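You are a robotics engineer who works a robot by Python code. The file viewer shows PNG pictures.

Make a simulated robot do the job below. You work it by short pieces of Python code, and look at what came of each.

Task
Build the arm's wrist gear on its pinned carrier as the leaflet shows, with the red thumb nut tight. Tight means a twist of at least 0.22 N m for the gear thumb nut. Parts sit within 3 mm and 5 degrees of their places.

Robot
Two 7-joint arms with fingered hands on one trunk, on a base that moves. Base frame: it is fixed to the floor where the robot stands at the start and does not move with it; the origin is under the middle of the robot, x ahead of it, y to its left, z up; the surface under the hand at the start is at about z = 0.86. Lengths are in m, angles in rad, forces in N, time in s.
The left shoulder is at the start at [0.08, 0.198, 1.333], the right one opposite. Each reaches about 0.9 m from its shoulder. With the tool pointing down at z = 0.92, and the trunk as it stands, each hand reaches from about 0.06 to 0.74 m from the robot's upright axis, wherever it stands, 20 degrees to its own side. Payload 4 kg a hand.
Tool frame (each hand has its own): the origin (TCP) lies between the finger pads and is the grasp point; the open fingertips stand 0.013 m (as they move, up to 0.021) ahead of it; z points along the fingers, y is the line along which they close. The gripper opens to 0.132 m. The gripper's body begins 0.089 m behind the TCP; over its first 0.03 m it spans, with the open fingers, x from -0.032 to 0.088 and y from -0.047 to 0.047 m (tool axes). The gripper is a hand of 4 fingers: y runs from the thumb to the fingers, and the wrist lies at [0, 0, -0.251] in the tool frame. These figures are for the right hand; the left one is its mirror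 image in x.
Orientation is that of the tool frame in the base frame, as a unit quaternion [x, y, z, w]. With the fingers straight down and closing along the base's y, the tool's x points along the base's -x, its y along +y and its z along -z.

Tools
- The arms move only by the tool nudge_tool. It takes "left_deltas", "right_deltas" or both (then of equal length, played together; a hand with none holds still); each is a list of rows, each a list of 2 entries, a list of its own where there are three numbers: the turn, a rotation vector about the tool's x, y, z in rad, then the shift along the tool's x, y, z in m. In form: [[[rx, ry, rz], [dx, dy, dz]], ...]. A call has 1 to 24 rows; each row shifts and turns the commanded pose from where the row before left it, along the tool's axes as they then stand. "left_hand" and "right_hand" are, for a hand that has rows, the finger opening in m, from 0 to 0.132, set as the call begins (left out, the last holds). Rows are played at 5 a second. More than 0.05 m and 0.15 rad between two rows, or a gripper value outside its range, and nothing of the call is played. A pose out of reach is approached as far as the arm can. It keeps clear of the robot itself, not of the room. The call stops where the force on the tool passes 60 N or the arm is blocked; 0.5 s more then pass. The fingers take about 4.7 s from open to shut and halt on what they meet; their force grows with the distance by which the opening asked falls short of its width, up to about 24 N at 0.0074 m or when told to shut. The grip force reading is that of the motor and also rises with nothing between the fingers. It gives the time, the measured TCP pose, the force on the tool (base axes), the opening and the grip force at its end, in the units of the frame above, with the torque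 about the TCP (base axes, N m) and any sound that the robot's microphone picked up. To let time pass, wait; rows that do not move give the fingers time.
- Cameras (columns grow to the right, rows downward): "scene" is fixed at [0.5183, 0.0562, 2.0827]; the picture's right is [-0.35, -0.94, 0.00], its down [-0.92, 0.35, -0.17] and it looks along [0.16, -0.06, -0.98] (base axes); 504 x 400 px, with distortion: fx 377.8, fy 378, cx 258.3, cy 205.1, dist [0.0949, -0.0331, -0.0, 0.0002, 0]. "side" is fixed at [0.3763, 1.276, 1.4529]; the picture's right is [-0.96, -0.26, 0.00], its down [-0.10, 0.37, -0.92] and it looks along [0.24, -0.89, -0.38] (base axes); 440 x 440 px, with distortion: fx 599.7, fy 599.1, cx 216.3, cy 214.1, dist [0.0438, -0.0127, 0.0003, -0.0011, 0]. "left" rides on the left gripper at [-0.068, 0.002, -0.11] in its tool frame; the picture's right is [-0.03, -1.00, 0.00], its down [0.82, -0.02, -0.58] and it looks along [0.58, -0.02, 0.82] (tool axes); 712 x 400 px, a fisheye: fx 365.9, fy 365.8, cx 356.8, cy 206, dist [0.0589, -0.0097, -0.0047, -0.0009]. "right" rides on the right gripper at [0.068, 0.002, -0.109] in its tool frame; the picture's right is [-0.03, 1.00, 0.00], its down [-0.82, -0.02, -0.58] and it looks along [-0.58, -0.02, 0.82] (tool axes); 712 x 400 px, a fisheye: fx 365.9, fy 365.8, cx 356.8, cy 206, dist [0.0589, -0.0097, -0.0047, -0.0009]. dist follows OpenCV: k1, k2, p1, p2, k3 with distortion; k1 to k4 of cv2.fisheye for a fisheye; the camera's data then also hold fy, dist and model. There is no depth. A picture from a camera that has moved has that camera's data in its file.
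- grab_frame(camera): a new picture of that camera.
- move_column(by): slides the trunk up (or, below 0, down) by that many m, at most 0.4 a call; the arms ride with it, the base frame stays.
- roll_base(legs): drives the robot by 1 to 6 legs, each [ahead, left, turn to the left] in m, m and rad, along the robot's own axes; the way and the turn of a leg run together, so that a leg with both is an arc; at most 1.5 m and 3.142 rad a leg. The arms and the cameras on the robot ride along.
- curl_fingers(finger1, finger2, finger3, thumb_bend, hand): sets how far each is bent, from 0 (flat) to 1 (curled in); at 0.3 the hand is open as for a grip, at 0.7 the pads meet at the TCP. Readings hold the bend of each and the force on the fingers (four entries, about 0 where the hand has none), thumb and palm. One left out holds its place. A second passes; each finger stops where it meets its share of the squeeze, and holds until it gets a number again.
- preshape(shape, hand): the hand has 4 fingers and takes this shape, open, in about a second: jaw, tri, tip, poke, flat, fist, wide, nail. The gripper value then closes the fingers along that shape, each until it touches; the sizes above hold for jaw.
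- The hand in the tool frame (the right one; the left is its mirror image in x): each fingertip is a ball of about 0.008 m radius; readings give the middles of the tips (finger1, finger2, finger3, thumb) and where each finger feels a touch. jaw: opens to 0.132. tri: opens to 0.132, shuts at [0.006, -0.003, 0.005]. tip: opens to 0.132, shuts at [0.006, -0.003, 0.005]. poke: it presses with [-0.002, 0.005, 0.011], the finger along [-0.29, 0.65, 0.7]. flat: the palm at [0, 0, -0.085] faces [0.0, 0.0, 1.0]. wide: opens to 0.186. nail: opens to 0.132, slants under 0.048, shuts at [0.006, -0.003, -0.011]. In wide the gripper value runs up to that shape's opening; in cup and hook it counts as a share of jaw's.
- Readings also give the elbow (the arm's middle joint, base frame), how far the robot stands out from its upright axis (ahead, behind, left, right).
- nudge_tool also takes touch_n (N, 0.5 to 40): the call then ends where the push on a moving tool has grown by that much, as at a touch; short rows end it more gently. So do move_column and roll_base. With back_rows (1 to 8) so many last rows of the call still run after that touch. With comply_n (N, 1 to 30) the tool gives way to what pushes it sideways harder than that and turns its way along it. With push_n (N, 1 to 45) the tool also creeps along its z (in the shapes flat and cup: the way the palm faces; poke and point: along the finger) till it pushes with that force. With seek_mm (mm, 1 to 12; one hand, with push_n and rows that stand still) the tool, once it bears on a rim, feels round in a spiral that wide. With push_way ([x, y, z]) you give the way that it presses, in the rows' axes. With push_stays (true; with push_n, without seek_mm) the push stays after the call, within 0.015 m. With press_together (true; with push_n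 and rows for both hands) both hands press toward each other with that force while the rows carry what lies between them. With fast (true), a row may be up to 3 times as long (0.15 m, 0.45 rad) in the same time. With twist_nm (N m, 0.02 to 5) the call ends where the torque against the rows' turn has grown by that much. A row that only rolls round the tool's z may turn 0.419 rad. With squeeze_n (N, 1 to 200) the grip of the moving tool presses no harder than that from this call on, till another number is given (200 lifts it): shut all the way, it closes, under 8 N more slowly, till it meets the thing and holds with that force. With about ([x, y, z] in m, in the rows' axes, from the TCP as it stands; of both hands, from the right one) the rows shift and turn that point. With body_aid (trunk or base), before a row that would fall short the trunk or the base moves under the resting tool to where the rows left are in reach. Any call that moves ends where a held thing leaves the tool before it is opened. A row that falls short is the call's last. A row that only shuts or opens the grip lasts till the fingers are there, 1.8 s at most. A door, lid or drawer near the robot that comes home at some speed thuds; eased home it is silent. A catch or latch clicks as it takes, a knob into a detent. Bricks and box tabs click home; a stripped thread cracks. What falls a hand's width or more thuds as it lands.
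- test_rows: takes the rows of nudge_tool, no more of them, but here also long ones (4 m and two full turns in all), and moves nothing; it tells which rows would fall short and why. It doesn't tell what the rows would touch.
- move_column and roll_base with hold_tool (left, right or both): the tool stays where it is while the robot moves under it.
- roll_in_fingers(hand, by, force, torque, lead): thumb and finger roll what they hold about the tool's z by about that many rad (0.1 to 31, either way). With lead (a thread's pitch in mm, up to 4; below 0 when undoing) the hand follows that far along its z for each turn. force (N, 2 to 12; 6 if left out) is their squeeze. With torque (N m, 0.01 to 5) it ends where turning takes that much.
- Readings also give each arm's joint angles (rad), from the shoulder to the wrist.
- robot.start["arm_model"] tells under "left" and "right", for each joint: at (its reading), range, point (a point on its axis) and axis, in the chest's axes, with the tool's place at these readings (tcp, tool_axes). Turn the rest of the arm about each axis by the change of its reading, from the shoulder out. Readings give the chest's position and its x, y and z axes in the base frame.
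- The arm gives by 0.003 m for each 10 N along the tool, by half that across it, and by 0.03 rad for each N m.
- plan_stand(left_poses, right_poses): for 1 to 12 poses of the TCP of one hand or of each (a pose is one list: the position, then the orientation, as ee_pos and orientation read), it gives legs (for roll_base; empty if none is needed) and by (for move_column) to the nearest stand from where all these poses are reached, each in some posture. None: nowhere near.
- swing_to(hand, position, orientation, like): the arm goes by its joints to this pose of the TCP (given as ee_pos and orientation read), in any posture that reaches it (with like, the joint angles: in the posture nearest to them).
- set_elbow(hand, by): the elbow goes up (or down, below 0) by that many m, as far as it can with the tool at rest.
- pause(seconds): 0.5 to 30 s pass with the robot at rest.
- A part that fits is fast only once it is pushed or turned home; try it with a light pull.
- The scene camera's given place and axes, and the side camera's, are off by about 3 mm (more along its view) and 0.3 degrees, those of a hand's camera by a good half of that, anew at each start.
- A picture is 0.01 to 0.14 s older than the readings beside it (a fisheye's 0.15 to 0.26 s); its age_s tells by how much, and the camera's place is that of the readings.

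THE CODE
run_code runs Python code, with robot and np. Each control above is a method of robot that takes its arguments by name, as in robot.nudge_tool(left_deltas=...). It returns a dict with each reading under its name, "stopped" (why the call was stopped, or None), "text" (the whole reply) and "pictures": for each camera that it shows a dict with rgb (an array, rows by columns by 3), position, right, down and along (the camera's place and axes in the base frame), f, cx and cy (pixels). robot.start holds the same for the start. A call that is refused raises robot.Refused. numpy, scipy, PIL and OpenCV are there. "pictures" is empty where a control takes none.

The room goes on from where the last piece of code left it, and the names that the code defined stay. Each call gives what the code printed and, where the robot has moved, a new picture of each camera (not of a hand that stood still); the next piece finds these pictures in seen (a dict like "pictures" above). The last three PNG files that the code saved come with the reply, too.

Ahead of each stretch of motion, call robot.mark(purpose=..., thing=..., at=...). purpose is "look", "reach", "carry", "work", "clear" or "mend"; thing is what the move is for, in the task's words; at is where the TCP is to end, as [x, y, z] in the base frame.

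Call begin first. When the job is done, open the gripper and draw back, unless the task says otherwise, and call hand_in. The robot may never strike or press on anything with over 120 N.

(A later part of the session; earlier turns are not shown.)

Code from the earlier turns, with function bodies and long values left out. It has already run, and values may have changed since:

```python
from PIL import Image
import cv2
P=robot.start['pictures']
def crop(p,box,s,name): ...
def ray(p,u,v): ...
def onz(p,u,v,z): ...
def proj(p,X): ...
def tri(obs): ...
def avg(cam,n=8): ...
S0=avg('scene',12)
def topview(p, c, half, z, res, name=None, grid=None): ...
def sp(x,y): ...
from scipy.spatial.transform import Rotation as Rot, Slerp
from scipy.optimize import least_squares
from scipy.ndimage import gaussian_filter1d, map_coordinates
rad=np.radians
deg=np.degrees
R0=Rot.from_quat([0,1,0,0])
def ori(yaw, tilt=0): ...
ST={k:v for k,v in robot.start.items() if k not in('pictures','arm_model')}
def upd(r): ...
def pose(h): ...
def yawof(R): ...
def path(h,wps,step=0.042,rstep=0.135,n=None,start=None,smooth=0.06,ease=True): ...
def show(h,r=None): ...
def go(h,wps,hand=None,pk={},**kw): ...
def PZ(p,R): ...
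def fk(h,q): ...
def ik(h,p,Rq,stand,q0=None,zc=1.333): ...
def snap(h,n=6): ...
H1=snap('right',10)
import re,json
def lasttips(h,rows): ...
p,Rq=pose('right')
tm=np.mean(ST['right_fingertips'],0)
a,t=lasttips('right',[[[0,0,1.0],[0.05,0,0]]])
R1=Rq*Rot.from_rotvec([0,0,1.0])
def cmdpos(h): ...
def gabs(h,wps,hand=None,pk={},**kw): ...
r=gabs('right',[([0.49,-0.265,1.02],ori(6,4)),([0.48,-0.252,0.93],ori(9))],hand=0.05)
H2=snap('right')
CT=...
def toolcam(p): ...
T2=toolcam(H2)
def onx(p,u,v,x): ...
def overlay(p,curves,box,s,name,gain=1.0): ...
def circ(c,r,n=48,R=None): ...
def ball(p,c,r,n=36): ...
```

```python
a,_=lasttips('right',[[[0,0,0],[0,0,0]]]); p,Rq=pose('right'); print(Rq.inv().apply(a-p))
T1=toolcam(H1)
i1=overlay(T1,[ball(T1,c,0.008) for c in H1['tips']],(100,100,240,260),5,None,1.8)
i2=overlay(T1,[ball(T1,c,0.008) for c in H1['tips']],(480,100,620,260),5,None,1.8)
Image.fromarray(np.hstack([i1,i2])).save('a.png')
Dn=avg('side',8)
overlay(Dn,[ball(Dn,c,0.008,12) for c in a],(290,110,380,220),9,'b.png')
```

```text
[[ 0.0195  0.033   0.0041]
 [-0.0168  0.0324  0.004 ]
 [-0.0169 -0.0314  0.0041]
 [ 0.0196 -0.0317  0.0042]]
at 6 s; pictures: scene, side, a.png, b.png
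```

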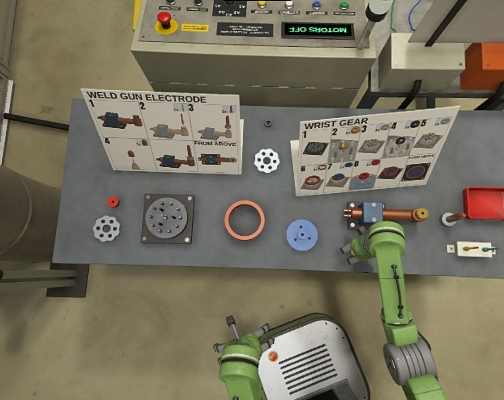

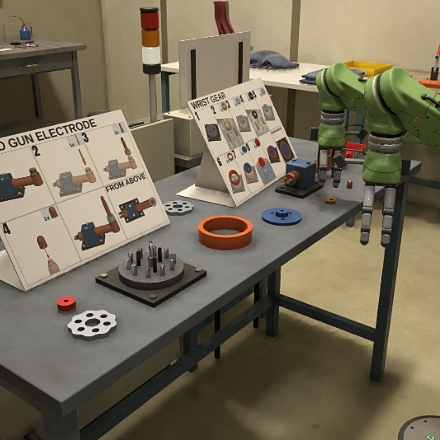

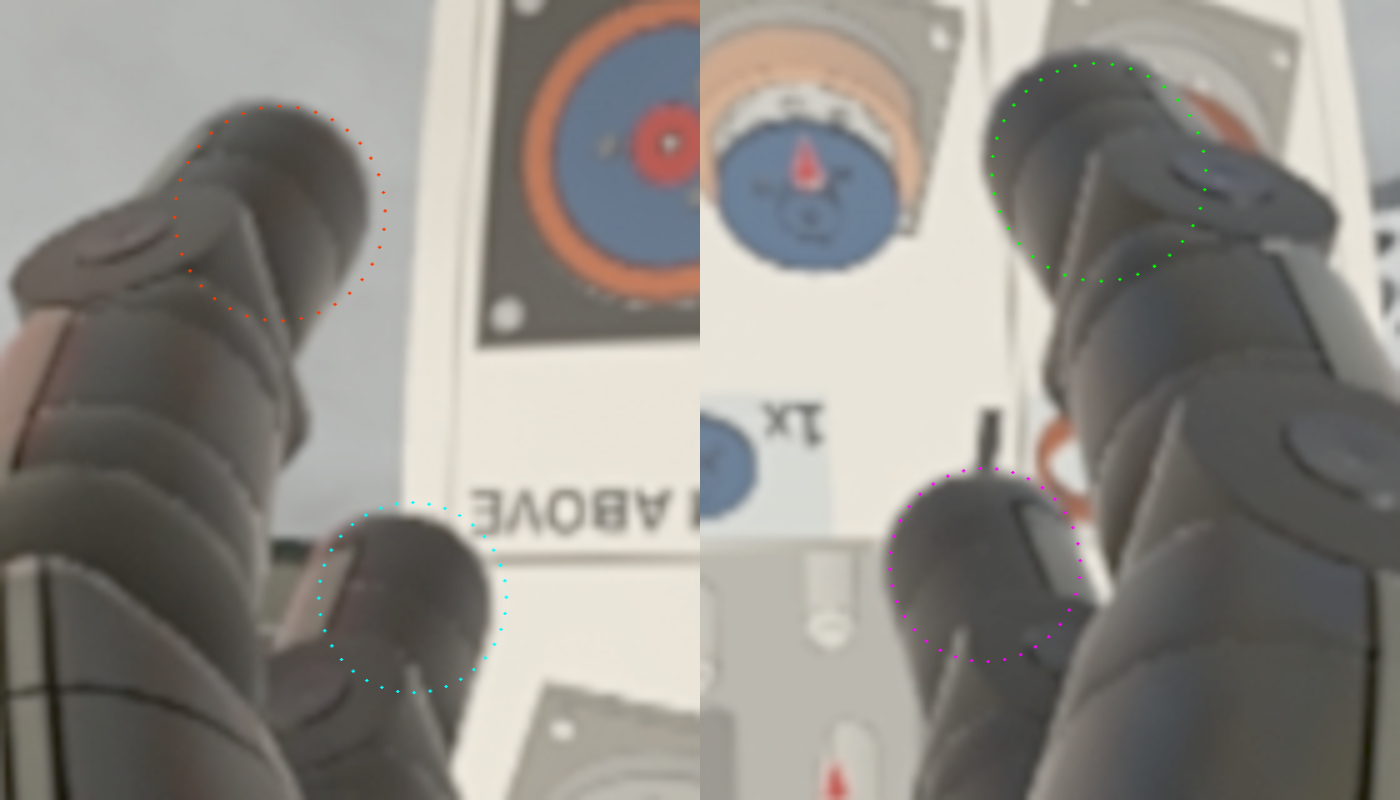

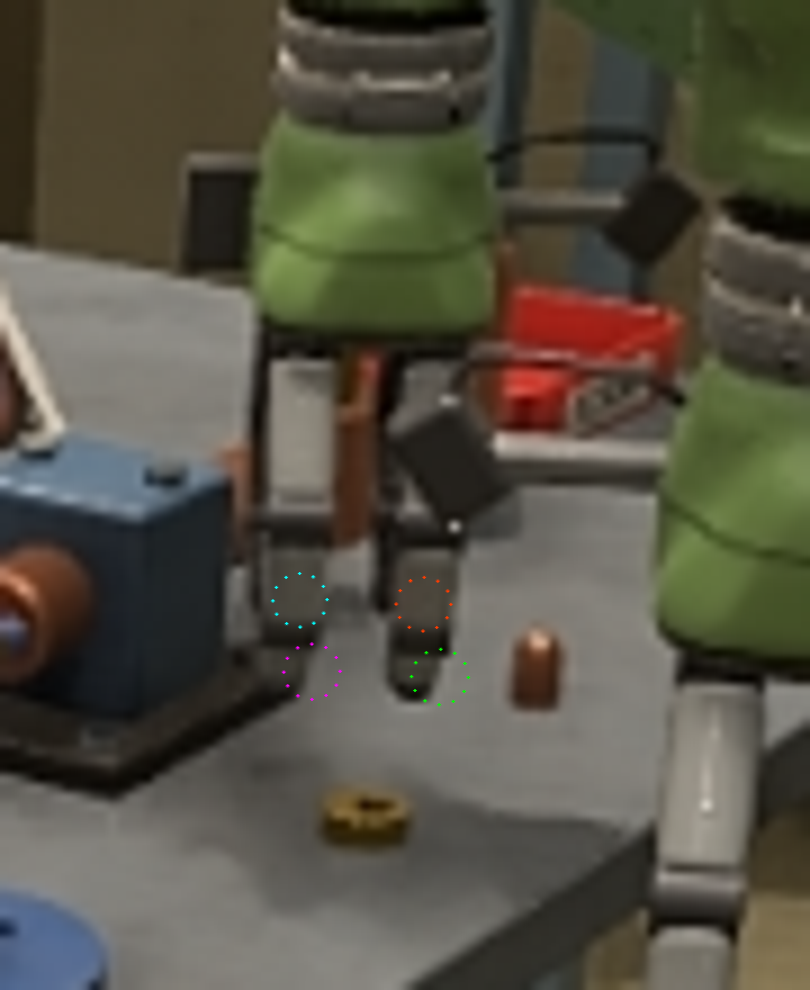

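```python
CT['right']['position']=np.array([0.0677,0.003,-0.1085])
def wcam(p,tcp=None,R=None):
    q=dict(p); c=CT[p['h']]; R=R if R is not None else p['R']; tcp=tcp if tcp is not None else p['tcp']
    q.update(position=tcp+R.apply(c['position']),right=R.apply(c['right']),down=R.apply(c['down']),along=R.apply(c['along'])); return q
def edges(p,X,N,w=3.0,mode='rgb',sign=0,thr=3):
    # X: model points, N: their outward normals; returns edge pixel, image normal, strength
    a=proj(p,X); T=np.cross(N,p.get('up',[0,0,1.0])); t=proj(p,X+1e-4*T)-a; t/=np.linalg.norm(t,axis=1)[:,None]
    n=np.c_[t[:,1],-t[:,0]]; n*=np.sign(np.sum(n*(proj(p,X+1e-4*N)-a),1))[:,None]
    ss=np.arange(-w-1,w+1.01,0.1); uv=a[:,None]+ss[None,:,None]*n[:,None]
    im=p.get('f32',p['rgb'].astype(np.float32))
    ch=[im[...,k] for k in range(3)] if mode=='rgb' else [im.mean(2)] if mode=='gray' else [im@np.array(mode,np.float32)]
    g=np.array([gaussian_filter1d(map_coordinates(c,[uv[...,1],uv[...,0]],order=3,mode='nearest'),4,axis=1,order=1)*10 for c in ch])
    g=np.sqrt((g**2).mean(0)) if sign==0 else sign*g.mean(0)
    g=g[:,10:-10]; k=g.argmax(1); st=g.max(1); ok=(k>0)&(k<g.shape[1]-1)&(st>thr)&(a[:,0]>4)&(a[:,1]>4)&(a[:,0]<im.shape[1]-5)&(a[:,1]<im.shape[0]-5)
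    return a+ss[10:-10][k][:,None]*n,n,ok
def fit(ps,model,x0,ws=(4,2.5,1.5),prior=None,verbose=True,**kw):
    # model(x,i)-> list of (X,N,opts) for picture i
    x=np.array(x0,float)
    for w in ws:
        E=[[edges(p,X,N,w,**{**kw,**o}) for X,N,o in model(x,i)] for i,p in enumerate(ps)]
        def f(x):
            out=[np.sum((proj(p,X)-e)*n,1)[ok] for i,p in enumerate(ps) for (X,N,o),(e,n,ok) in zip(model(x,i),E[i])]
            if prior: out.append(np.array(prior(x)))
            return np.concatenate(out)
        s=least_squares(f,x,loss='cauchy',f_scale=0.35,x_scale='jac'); x=s.x
    if verbose: print('fit n',len(s.fun),'med %.2f'%np.median(abs(s.fun)),'inl %.2f'%np.mean(abs(s.fun)<0.6),np.round(x,5).tolist())
    return x
def arc(c,r,a0=0,a1=360,n=40,R=None):
    a=rad(np.linspace(a0,a1,n,endpoint=False)); N=np.c_[np.cos(a),np.sin(a),0*a]
    if R is not None: N=R.apply(N)
    return np.array(c)+r*N,N
def cammodel(c,R,ro=0.013,rh=0.0067,e=0.002,fl=0.0043):
    # local +x = the flat's normal; hole centre at -e
    c=np.array(c); hc=c+R.apply([-e,0,0]); a=deg(np.arccos(fl/rh))+8
    ys=np.linspace(-0.0038,0.0038,15)
    return [(*arc(c,ro,n=60,R=R),{}),(*arc(hc,rh,a,360-a,30,R=R),{}),(hc+R.apply(np.c_[fl+0*ys,ys,0*ys]),R.apply(np.tile([1.0,0,0],(15,1))),{})]
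Rz=lambda d:Rot.from_euler('z',rad(d))
c0=cmdpos('right'); W2=wcam(H2,c0)
m=lambda x,i:cammodel([x[0],x[1],0.87],Rz(x[2]),*x[3:7])
g=onz(W2,358,99,0.87)
x=fit([W2],m,[g[0],g[1],7,0.013,0.0067,0.002,0.0043])
Rg=ori(x[2]); tg=np.array([x[0],x[1],0.887])-Rg.apply([0.018,0,0]); print(tg)
robot.mark(purpose='reach',thing='brass cam',at=[tg[0],tg[1],0.875])
r=gabs('right',[(tg,Rg)],hand=0.042,pk=dict(step=0.02))
H3=snap('right')
```

```text
code11:35: RuntimeWarning: invalid value encountered in arccos
  c=np.array(c); hc=c+R.apply([-e,0,0]); a=deg(np.arccos(fl/rh))+8
fit n 105 med 0.09 inl 1.00 [0.46911, -0.25213, 6.9997, 0.01271, 0.00678, 0.00201, 0.00431]
[ 0.487  -0.2499  0.887 ]
right t 7.4 pos [ 0.4867 -0.2493  0.8874] yaw 7.11 z [-0.0002  0.004  -1.    ] F [0.5, -0.1, 0.0] T [0.0, -0.05, -0.01] w 0.0418 grip 0.0 ff [0.0, 0.0, 0.0, 0.0, 0.0, 0.1] stop None
  tips [[0.0184, 0.0286, 0.0049], [-0.0185, 0.0285, 0.0051], [-0.0176, -0.0285, 0.0045], [0.0179, -0.0291, 0.0041]] q [0.129, -0.18, 0.92, 1.185, 0.981, -2.492, -0.845]
   {"right joints allow a turn about the tool's z of": [4.014, -2.443]}
at 7 s; pictures: scene, right, side
```

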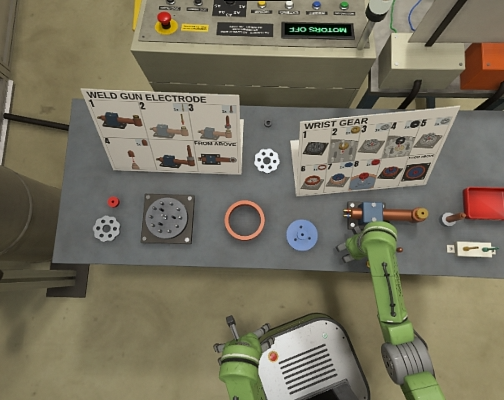

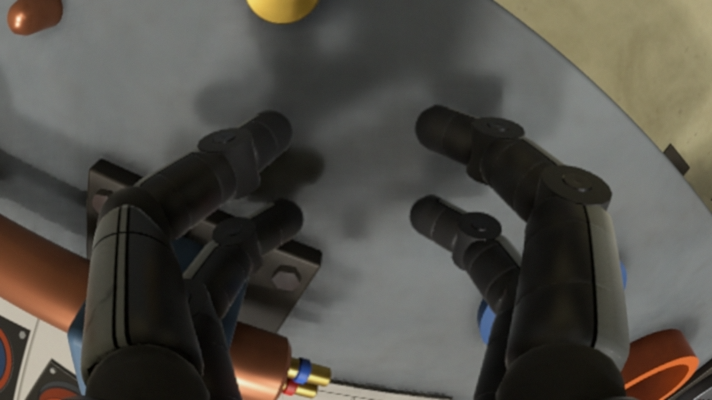

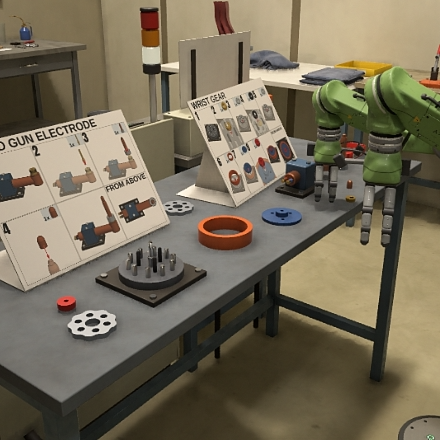

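```python
print(H2['position'],H3['position'],H3['along'],seen['right']['position'])
for n,a,b in [('bolt1',(303,233),(287,279)),('corner',(327,212),(321,252)),('corner2',(145,130),(100,160)),('cap',(102,8),(35,15))]:
    print(n,tri([(H2,*a),(H3,*b)]))
print(onz(H3,282,-10,0.87),onz(H3,283,23,0.87),proj(H3,[0.4695,-0.2525,0.87]))
Image.fromarray(H3['rgb']).resize((1424,800),Image.LANCZOS).save('a.png')
Dn=avg('side',8); crop(Dn,(290,130,380,230),9,'b.png')
Sn=avg('scene',8); crop(Sn,(320,200,420,290),9,'c.png')
print(r['text'])
```

```text
[ 0.4138 -0.2605  1.0402] [ 0.42   -0.2559  0.997 ] [ 0.5747  0.0597 -0.8162] [ 0.42   -0.2559  0.997 ]
bolt1 (array([ 0.547 , -0.2748,  0.8806]), [0.000830069852306982, 0.0008300698523068929])
corner (array([ 0.5439, -0.2614,  0.8629]), [0.00043357709381237105, 0.00043357709381243713])
corner2 (array([ 0.5038, -0.3756,  0.8563]), [0.00012242107364684, 0.00012242107364691054])
cap (array([ 0.4296, -0.387 ,  0.8682]), [0.0010360136876236806, 0.0010360136876235895])
[ 0.4262 -0.2794  0.87  ] [ 0.4373 -0.2786  0.87  ] [[351.736 116.532]]
t: 7.4
left_ee_pos: [0.3533, 0.1605, 0.9876]
left_orientation: [0.0, 1.0, 0.001, -0.001]
left_ft_force: [-0.3, 0.3, -0.2]
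left_ft_torque: [0.05, -0.01, -0.02]
left_width: 0.1318
left_grip_force: 0.1
left_shape: jaw
left_bend: [0.3, 0.3, 0.3, 0.3]
left_finger forces: [0.1, 0.1, 0.0, 0.1, 0.0, 0.0]
left_fingertips: [[-0.0177, 0.0736, 0.0049], [0.0177, 0.074, 0.0042], [0.0181, -0.0736, 0.005], [-0.018, -0.0735, 0.0056]]
left_joint angles: [-0.134, -1.019, 1.665, 1.398, 1.904, 2.798, -2.672]
left_elbow: [0.0677, 0.1973, 1.1312]
right_ee_pos: [0.4867, -0.2493, 0.8874]
right_orientation: [-0.062, 0.998, 0.002, 0.0]
right_ft_force: [0.5, -0.1, 0.0]
right_ft_torque: [0.0, -0.05, -0.01]
right_width: 0.0418
right_grip_force: 0.0
right_shape: tip
right_bend: [0.57, 0.57, 0.57, 0.57]
right_finger forces: [0.0, 0.0, 0.0, 0.0, 0.0, 0.1]
right_fingertips: [[0.0184, 0.0286, 0.0049], [-0.0185, 0.0285, 0.0051], [-0.0176, -0.0285, 0.0045], [0.0179, -0.0291, 0.0041]]
right_joint angles: [0.129, -0.18, 0.92, 1.185, 0.981, -2.492, -0.845]
right_elbow: [0.1862, -0.2133, 1.0674]
right joints allow a turn about the tool's z of: [4.014, -2.443]
trunk travel left (down, up): [-0.742, 0.098]
robot x, y, heading: [0.0001, 0.0013, -0.005]
stands out: [0.547, 0.275, 0.276, 0.319]
chest position: [0.0019, -0.0011, 1.3327]
chest axes: [[1.0, 0.0, -0.0012], [0.0, 1.0, 0.0002], [0.0012, -0.0002, 1.0]]
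at 7 s; pictures: a.png, b.png, c.png
```

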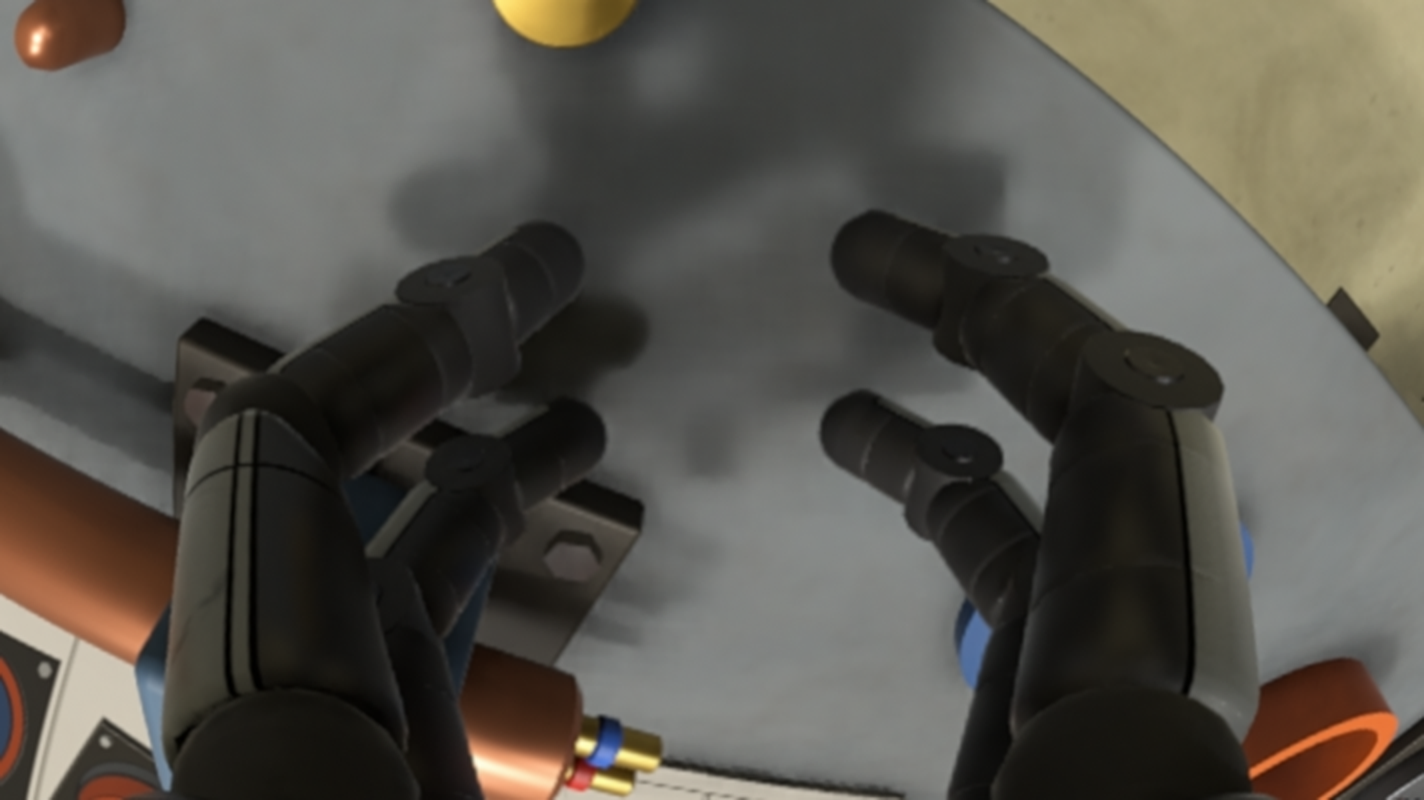

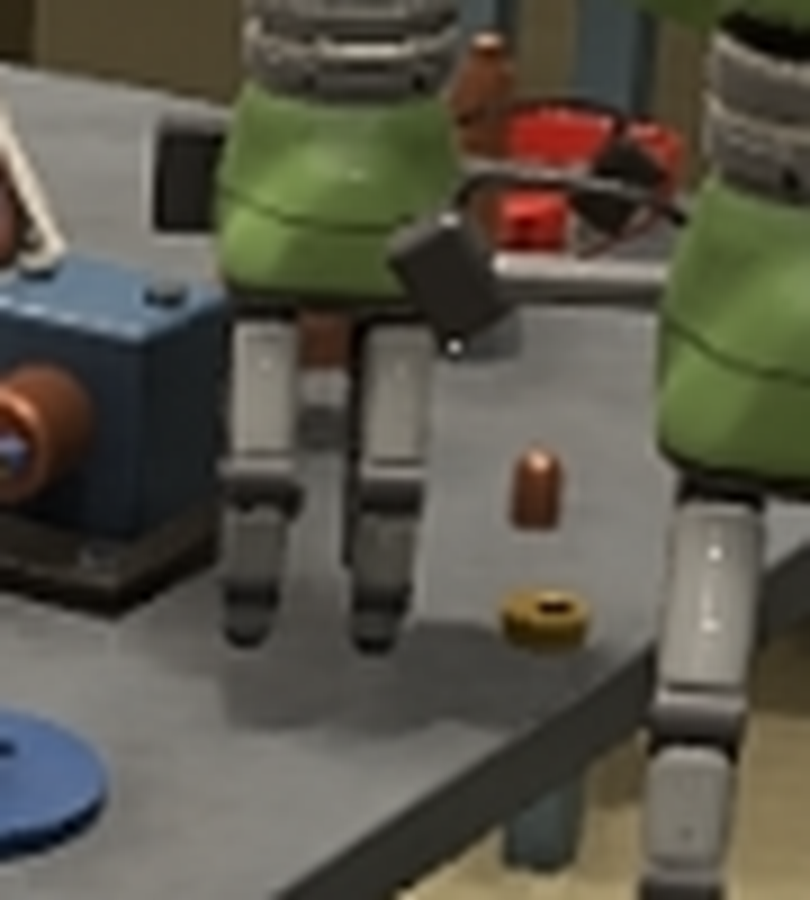

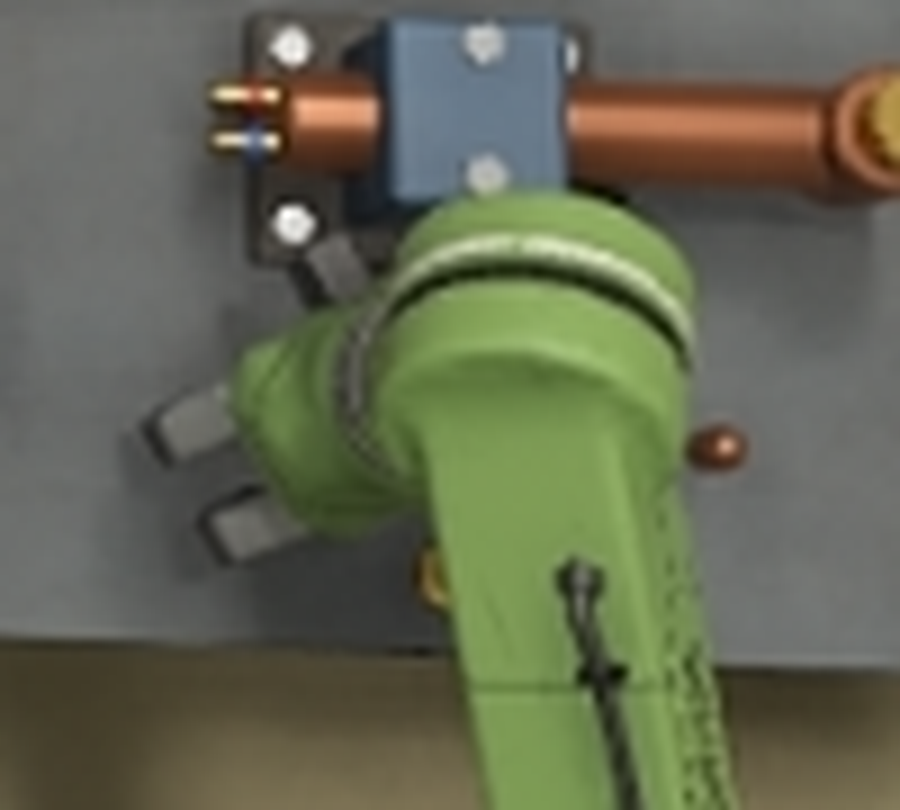

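```python
tg=np.array([0.4245,-0.2785,0.897])-Rg.apply([0.018,0,0])
robot.mark(purpose='mend',thing='brass cam (it shifted)',at=tg.tolist())
c=cmdpos('right')
r=gabs('right',[((c+tg)/2+[0.008,0.005,0.008],Rg),(tg,Rg)],pk=dict(step=0.022))
H4=snap('right')
```

```text
right t 8.6 pos [ 0.4431 -0.2761  0.8978] yaw 6.65 z [ 0.0003 -0.006  -1.    ] F [0.7, -0.5, 0.0] T [-0.01, 0.0, 0.0] w 0.0418 grip 0.1 ff [0.0, 0.1, 0.0, 0.0, 0.0, 0.0] stop None
  tips [[0.0184, 0.0286, 0.0049], [-0.0185, 0.0285, 0.0051], [-0.0176, -0.0285, 0.0045], [0.0179, -0.0291, 0.0041]] q [0.211, -0.354, 1.031, 1.288, 1.042, -2.58, -0.855]
   {"right joints allow a turn about the tool's z of": [4.189, -2.269]}
at 9 s; pictures: scene, right, side
```

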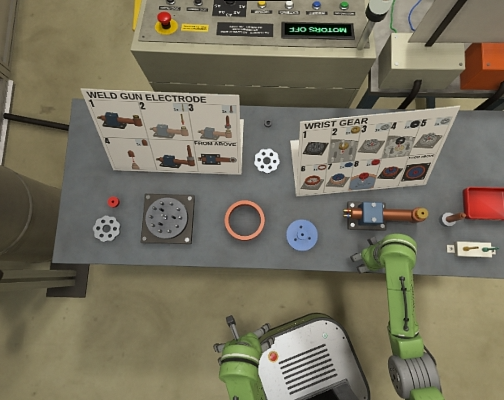

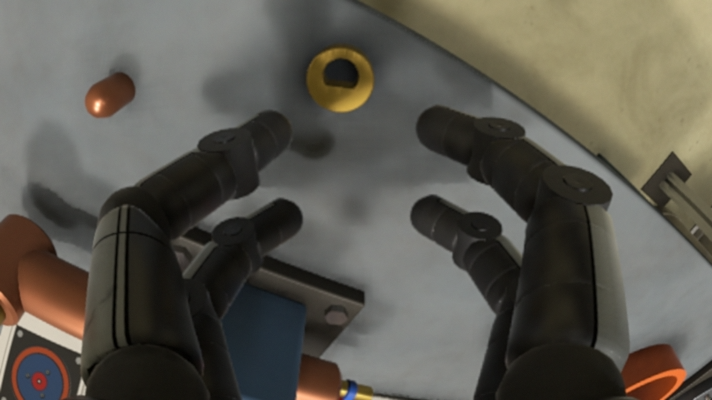

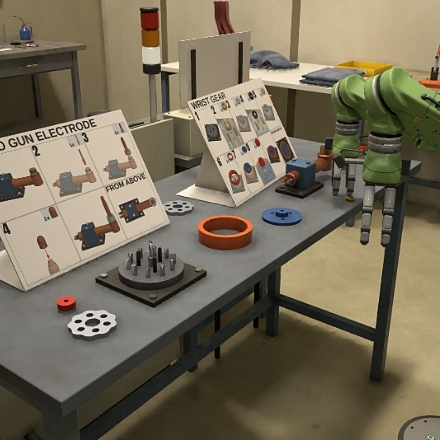

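```python
import warnings; warnings.filterwarnings('ignore')
c4=cmdpos('right'); W4=wcam(H4,c4); print(c4)
g=onz(W4,340,79,0.87)
x4=fit([W4],m,[g[0],g[1],0,0.013,0.0067,0.002,0.0043])
d2=W2['position'][2]-0.87; d4=W4['position'][2]-0.87
for dz in (-0.004,-0.002,0,0.002): print(0.87+dz,x[3]*(d2-dz)/d2,x4[3]*(d4-dz)/d4,x[4]*(d2-dz)/d2,x4[4]*(d4-dz)/d4)
overlay(W4,[c[0] for c in m(x4,0)],(270,30,450,170),6,'a.png',1.5)
```

```text
[ 0.4425 -0.2761  0.8976]
fit n 105 med 0.20 inl 0.92 [0.41396, -0.28424, -3.73277, 0.01261, 0.00678, 0.00195, 0.00441]
0.866 0.013007425694991089 0.012975330519525485 0.006938668787612884 0.006978212075722963
0.868 0.01285664952005848 0.012790170736682878 0.006858238888303644 0.006878632012569567
0.87 0.01270587334512587 0.01260501095384027 0.006777808988994404 0.006779051949416172
0.872 0.012555097170193262 0.012419851170997663 0.0066973790896851645 0.006679471886262777
at 9 s; pictures: scene, side, a.png
```

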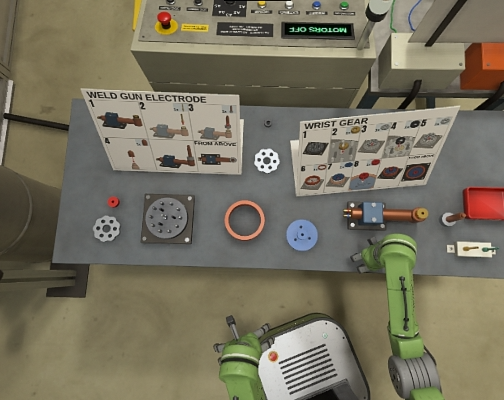

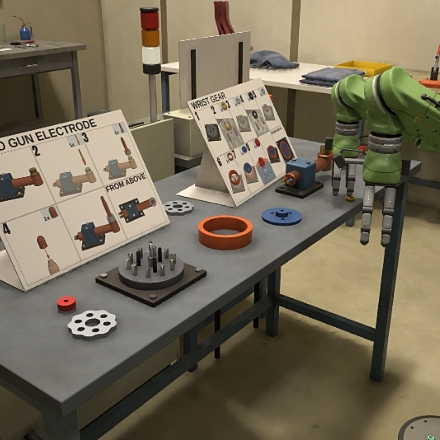

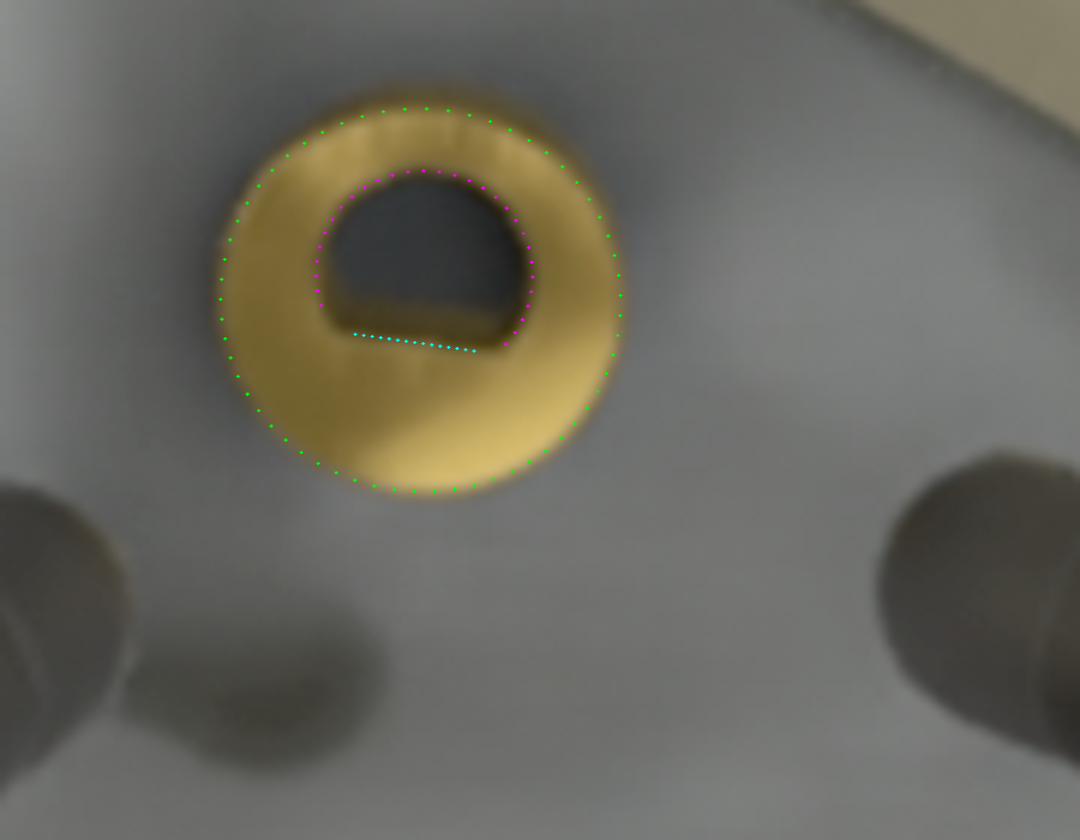

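```python
Rg=ori(-3.7); tg=np.array([0.4148,-0.2842,0.879])-Rg.apply([0.018,0,0])
robot.mark(purpose='reach',thing='brass cam',at=[tg[0],tg[1],0.873])
r=gabs('right',[(tg+[0.002,0.001,0.009],Rg),(tg,Rg)],pk=dict(step=0.012,rstep=0.1))
H5=snap('right'); T5=toolcam(H5)
RT=R0  # part frame in the tool frame when aligned with yaw 0
mt=lambda x,i:cammodel(x[:3],RT*Rz(x[3]),0.0129,0.0069,0.002,0.0044)
x5=fit([T5],mt,[0.018,0,0.012,0],ws=(6,4,2.5,1.5))
overlay(T5,[c[0] for c in mt(x5,0)],(250,50,460,190),6,'a.png',1.5)
```

```text
right t 9.6 pos [ 0.4333 -0.2853  0.8783] yaw -3.44 z [-0.0059  0.0042 -1.    ] F [0.3, -0.3, 0.5] T [0.0, -0.02, -0.01] w 0.0418 grip 0.1 ff [0.0, 0.0, 0.0, 0.1, 0.0, 0.1] stop None
  tips [[0.0184, 0.0286, 0.0049], [-0.0185, 0.0285, 0.0051], [-0.0176, -0.0285, 0.0045], [0.0179, -0.0291, 0.0041]] q [0.248, -0.377, 0.998, 1.302, 0.981, -2.492, -0.777]
   {"right joints allow a turn about the tool's z of": [4.014, -2.443]}
fit n 105 med 0.20 inl 0.96 [0.01492, 0.00138, 0.0143, 2.75801]
at 10 s; pictures: scene, right, side, a.png
```

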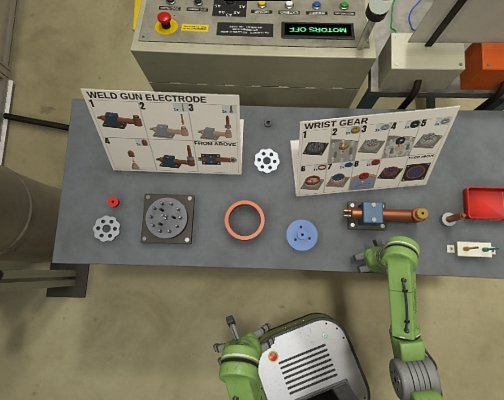

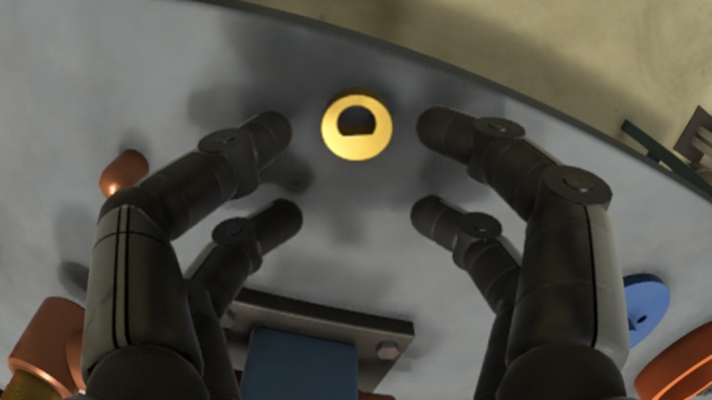

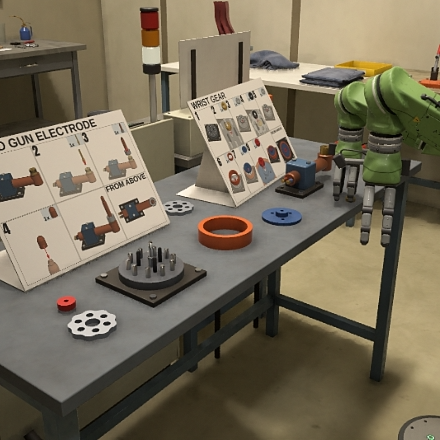

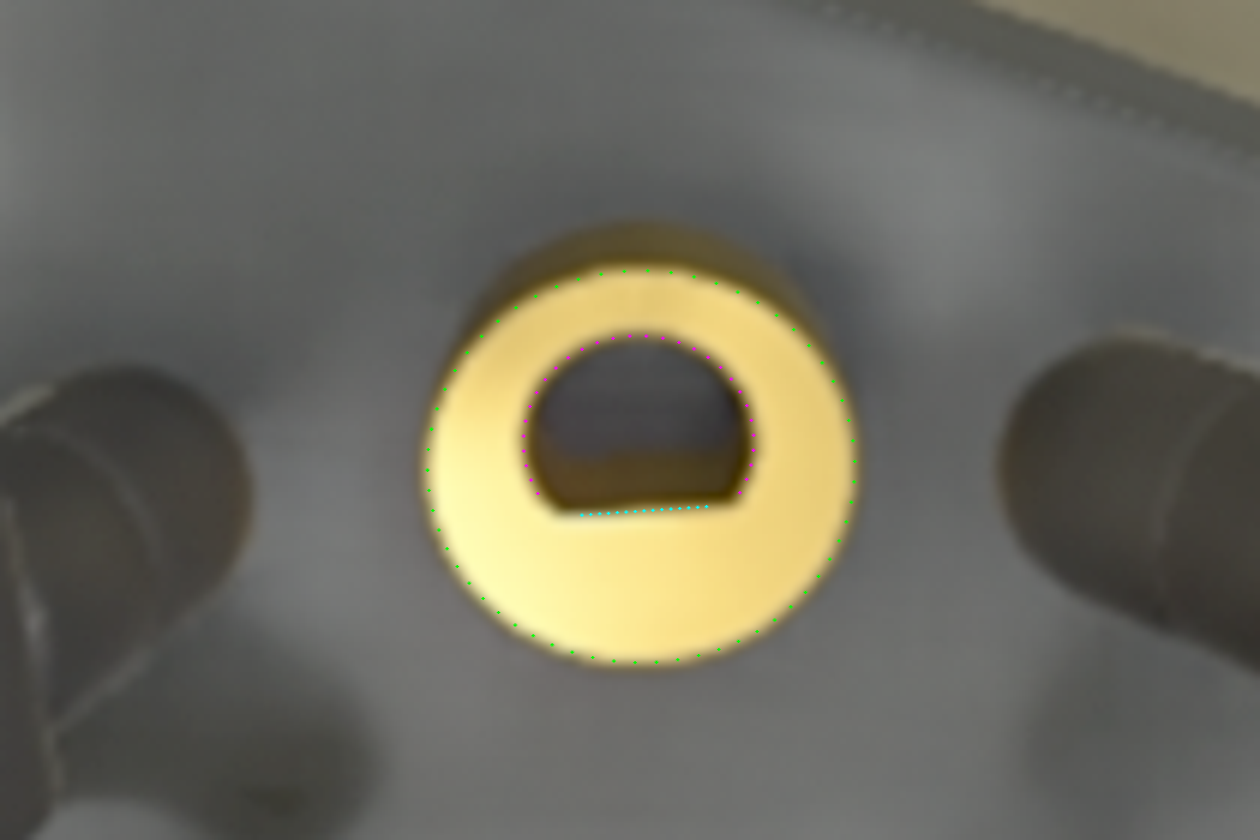

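```python
def rel(h,rows,hand=None,**kw):
    rows=[[list(map(float,a)),list(map(float,b))] for a,b in rows]; a={h+'_deltas':rows}
    if hand is not None: a[h+'_hand']=hand
    r=upd(robot.nudge_tool(**a,**kw)); show(h,r); return r
Z=[0,0,0]
r=rel('right',[[Z,[-0.0025,0.001,0.003]]]+[[Z,[0,0,0.0008]]]*10,touch_n=2.5)
H6=snap('right'); T6=toolcam(H6)
x6=fit([T6],mt,[0.018,0,0.007,2],ws=(6,4,2.5,1.5))
overlay(T6,[c[0] for c in mt(x6,0)]+[ball(T6,c,0.008) for c in H6['tips']],(230,50,480,190),5.5,'a.png',1.5)
```

```text
right t 11.6 pos [ 0.4347 -0.2837  0.8746] yaw -3.44 z [-0.0059  0.0042 -1.    ] F [0.2, 0.9, 0.7] T [-0.03, 0.0, 0.0] w 0.0424 grip 0.1 ff [0.1, 0.0, 0.3, 0.0, 0.0, 0.0] stop stopped in row 7 (right hand): the force on the tool changed by as much as was asked; the commanded pose now lies on the row's line, as far along as the tool got
  tips [[0.0184, 0.0286, 0.0049], [-0.0185, 0.0285, 0.0051], [-0.0176, -0.0285, 0.0045], [0.0179, -0.0291, 0.0041]] q [0.243, -0.367, 0.977, 1.3, 0.963, -2.47, -0.792]
   {"right joints allow a turn about the tool's z of": [4.014, -2.443], 'stopped in row 7 (right hand)': "the force on the tool changed by as much as was asked; the commanded pose now lies on the row's line, as far along as the tool got"}
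fit n 105 med 0.19 inl 0.90 [0.01627, 0.0009, 0.00531, -0.32964]
at 12 s; pictures: scene, right, side, a.png
```

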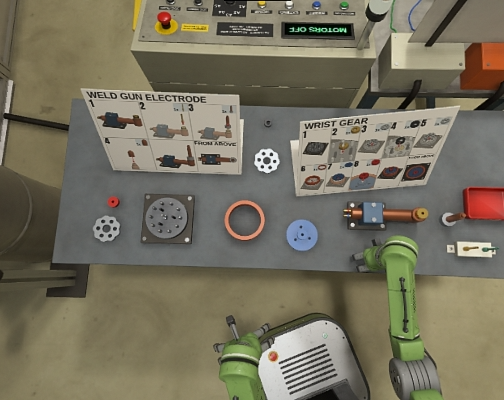

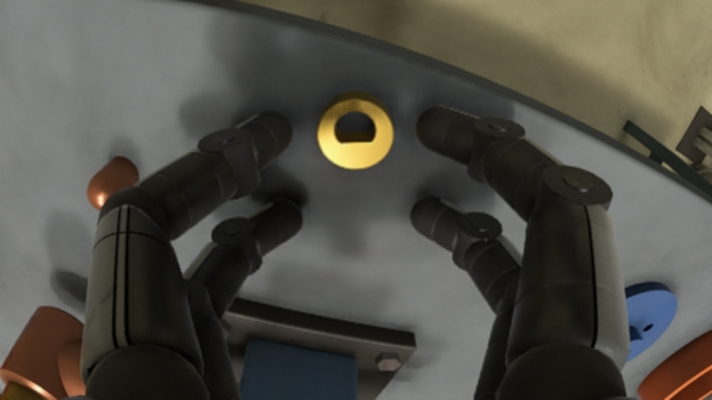

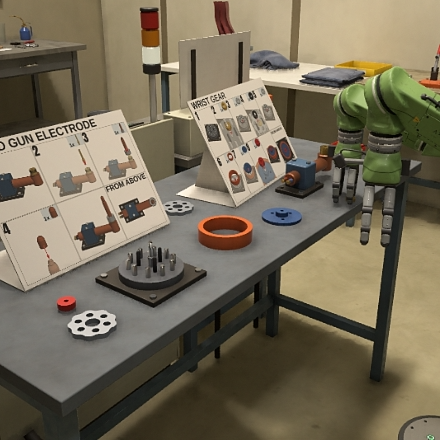

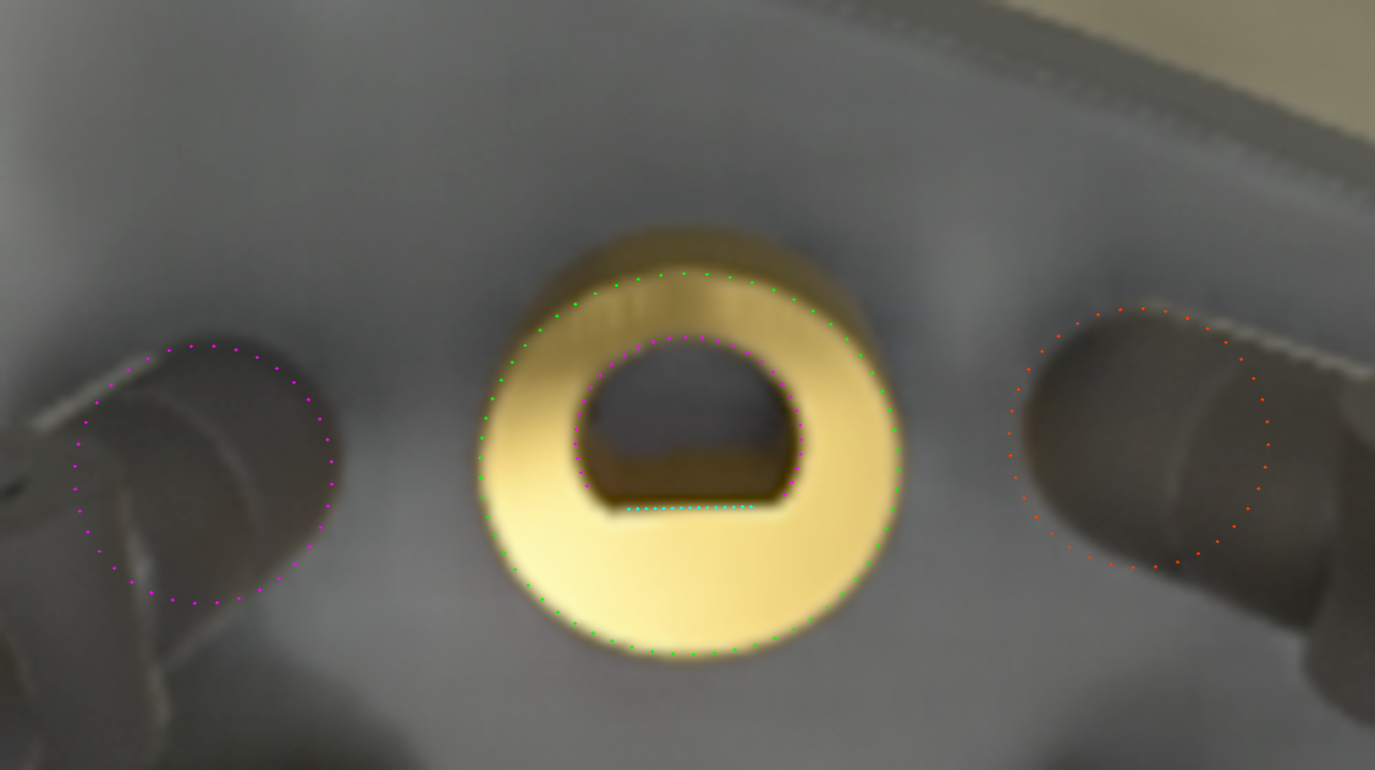

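```python
r=upd(robot.pause(seconds=0.5)); show('right')
H7=snap('right'); T7=toolcam(H7)
x7=fit([T7],mt,x6)
print(cmdpos('right'),H7['age_s'])
overlay(T7,[c[0] for c in mt(x7,0)]+[circ(x7[:3]+[0,0,0.008],0.0129)],(230,50,480,190),5.5,'a.png',1.8)
```

```text
right t 12.1 pos [ 0.4347 -0.2837  0.8747] yaw -3.44 z [-0.0059  0.0042 -1.    ] F [-0.1, 1.2, 0.2] T [0.02, 0.02, 0.0] w 0.0424 grip 0.0 ff [0.1, 0.1, 0.1, 0.0, 0.1, 0.1] stop None
  tips [[0.0184, 0.0286, 0.0049], [-0.0185, 0.0285, 0.0051], [-0.0176, -0.0285, 0.0045], [0.0179, -0.0291, 0.0041]] q [0.243, -0.367, 0.977, 1.3, 0.963, -2.47, -0.792]
fit n 105 med 0.21 inl 0.89 [0.0164, 0.00083, 0.00535, -1.60465]
[ 0.4351 -0.2846  0.8737] 0.213
at 12 s; pictures: scene, side, a.png
```

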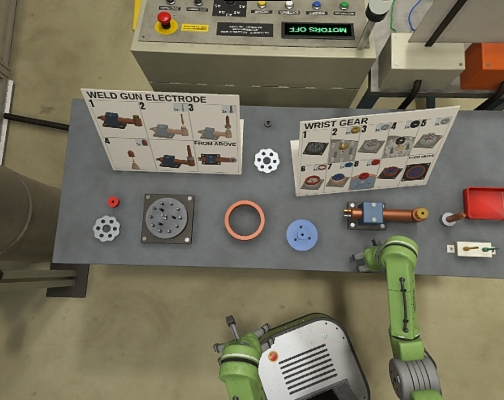

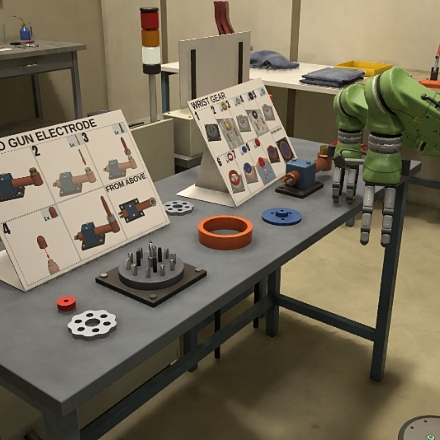

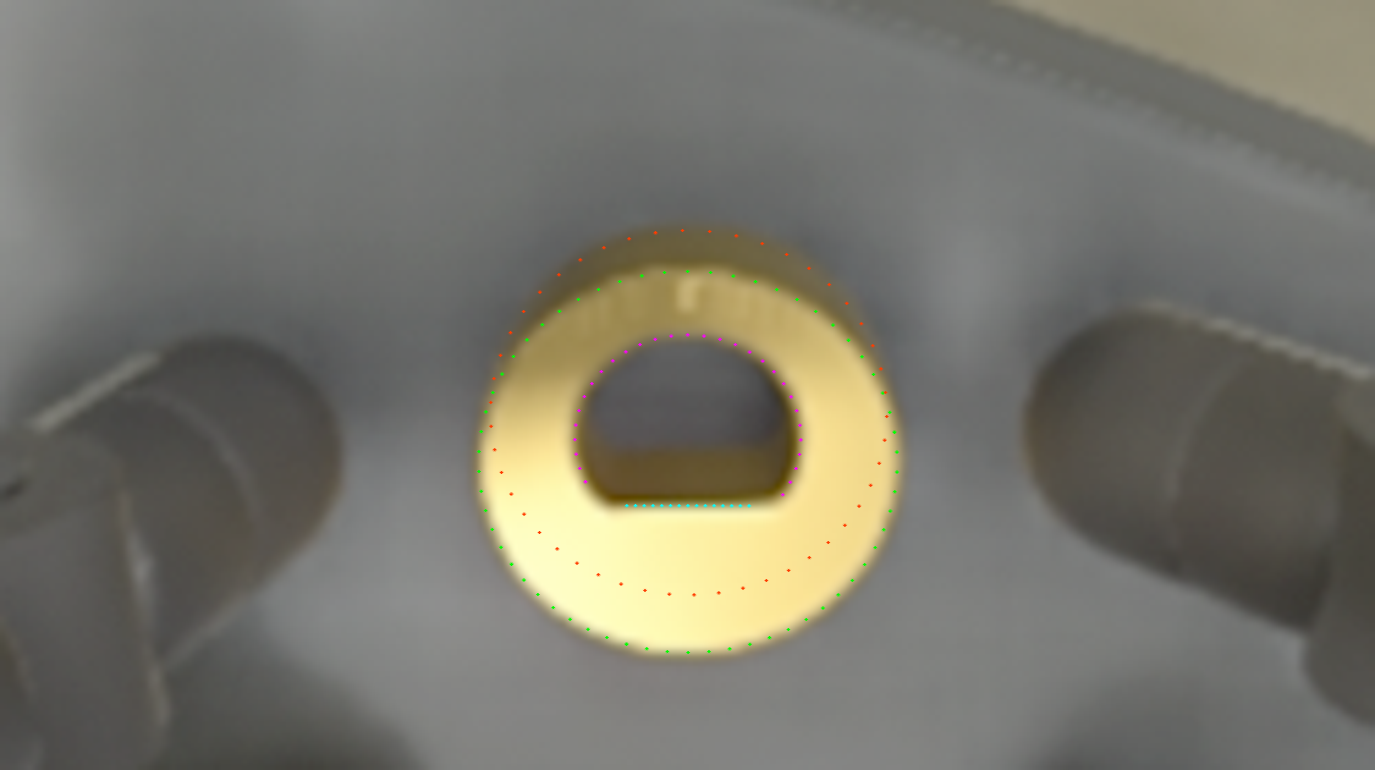

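```python
r=rel('right',[[Z,[-0.0013,0.0006,-0.0003]]],squeeze_n=14)
r=upd(robot.curl_fingers(finger1=0.7,thumb_bend=0.7,hand='right')); show('right',r); print(ST['right_bend'])
H8=snap('right'); T8=toolcam(H8)
x8=fit([T8],mt,x7+[0.0013,-0.0006,0,0],ws=(6,4,2.5,1.5))
overlay(T8,[c[0] for c in mt(x8,0)]+[circ(x8[:3]+[0,0,0.008],0.0129)],(230,50,480,190),5.5,'a.png',1.8)
```

```text
right t 12.4 pos [ 0.4351 -0.2847  0.8745] yaw -3.44 z [-0.0059  0.0042 -1.    ] F [0.0, -0.8, 0.7] T [-0.04, -0.02, 0.0] w 0.0425 grip 0.1 ff [0.0, 0.1, 1.4, 0.0, 0.0, 0.1] stop None
  tips [[0.0184, 0.0286, 0.0049], [-0.0185, 0.0285, 0.0051], [-0.0176, -0.0285, 0.0045], [0.0179, -0.0291, 0.0041]] q [0.241, -0.361, 0.976, 1.297, 0.962, -2.466, -0.791]
   {'right_touch': [None, None, [-0.0197, -0.0296, 0.0144], None], "right joints allow a turn about the tool's z of": [4.014, -2.443]}
right t 13.7 pos [ 0.4363 -0.2857  0.877 ] yaw -3.32 z [-0.0041 -0.0039 -1.    ] F [-0.8, -2.6, 7.5] T [-0.18, 0.14, 0.05] w 0.0236 grip 5.7 ff [2.5, 0.0, 0.1, 0.0, 9.3, 0.1] stop None
  tips [[0.0182, 0.02, 0.0062], [-0.0185, 0.0285, 0.0051], [-0.0176, -0.0285, 0.0045], [0.0184, -0.0191, 0.0086]] q [0.237, -0.361, 0.983, 1.293, 0.962, -2.477, -0.784]
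   {'left_mean force': [0.02, -0.05, -0.05], 'right_mean force': [-0.17, -1.59, 4.94], 'right_touch': [[0.018, 0.0145, 0.0085], None, None, [0.0167, -0.0187, 0.0149]]}
[0.62, 0.57, 0.57, 0.67]
fit n 100 med 0.20 inl 0.90 [0.01767, 0.00129, 0.00779, -1.3519]
at 14 s; pictures: scene, right, side, a.png
```

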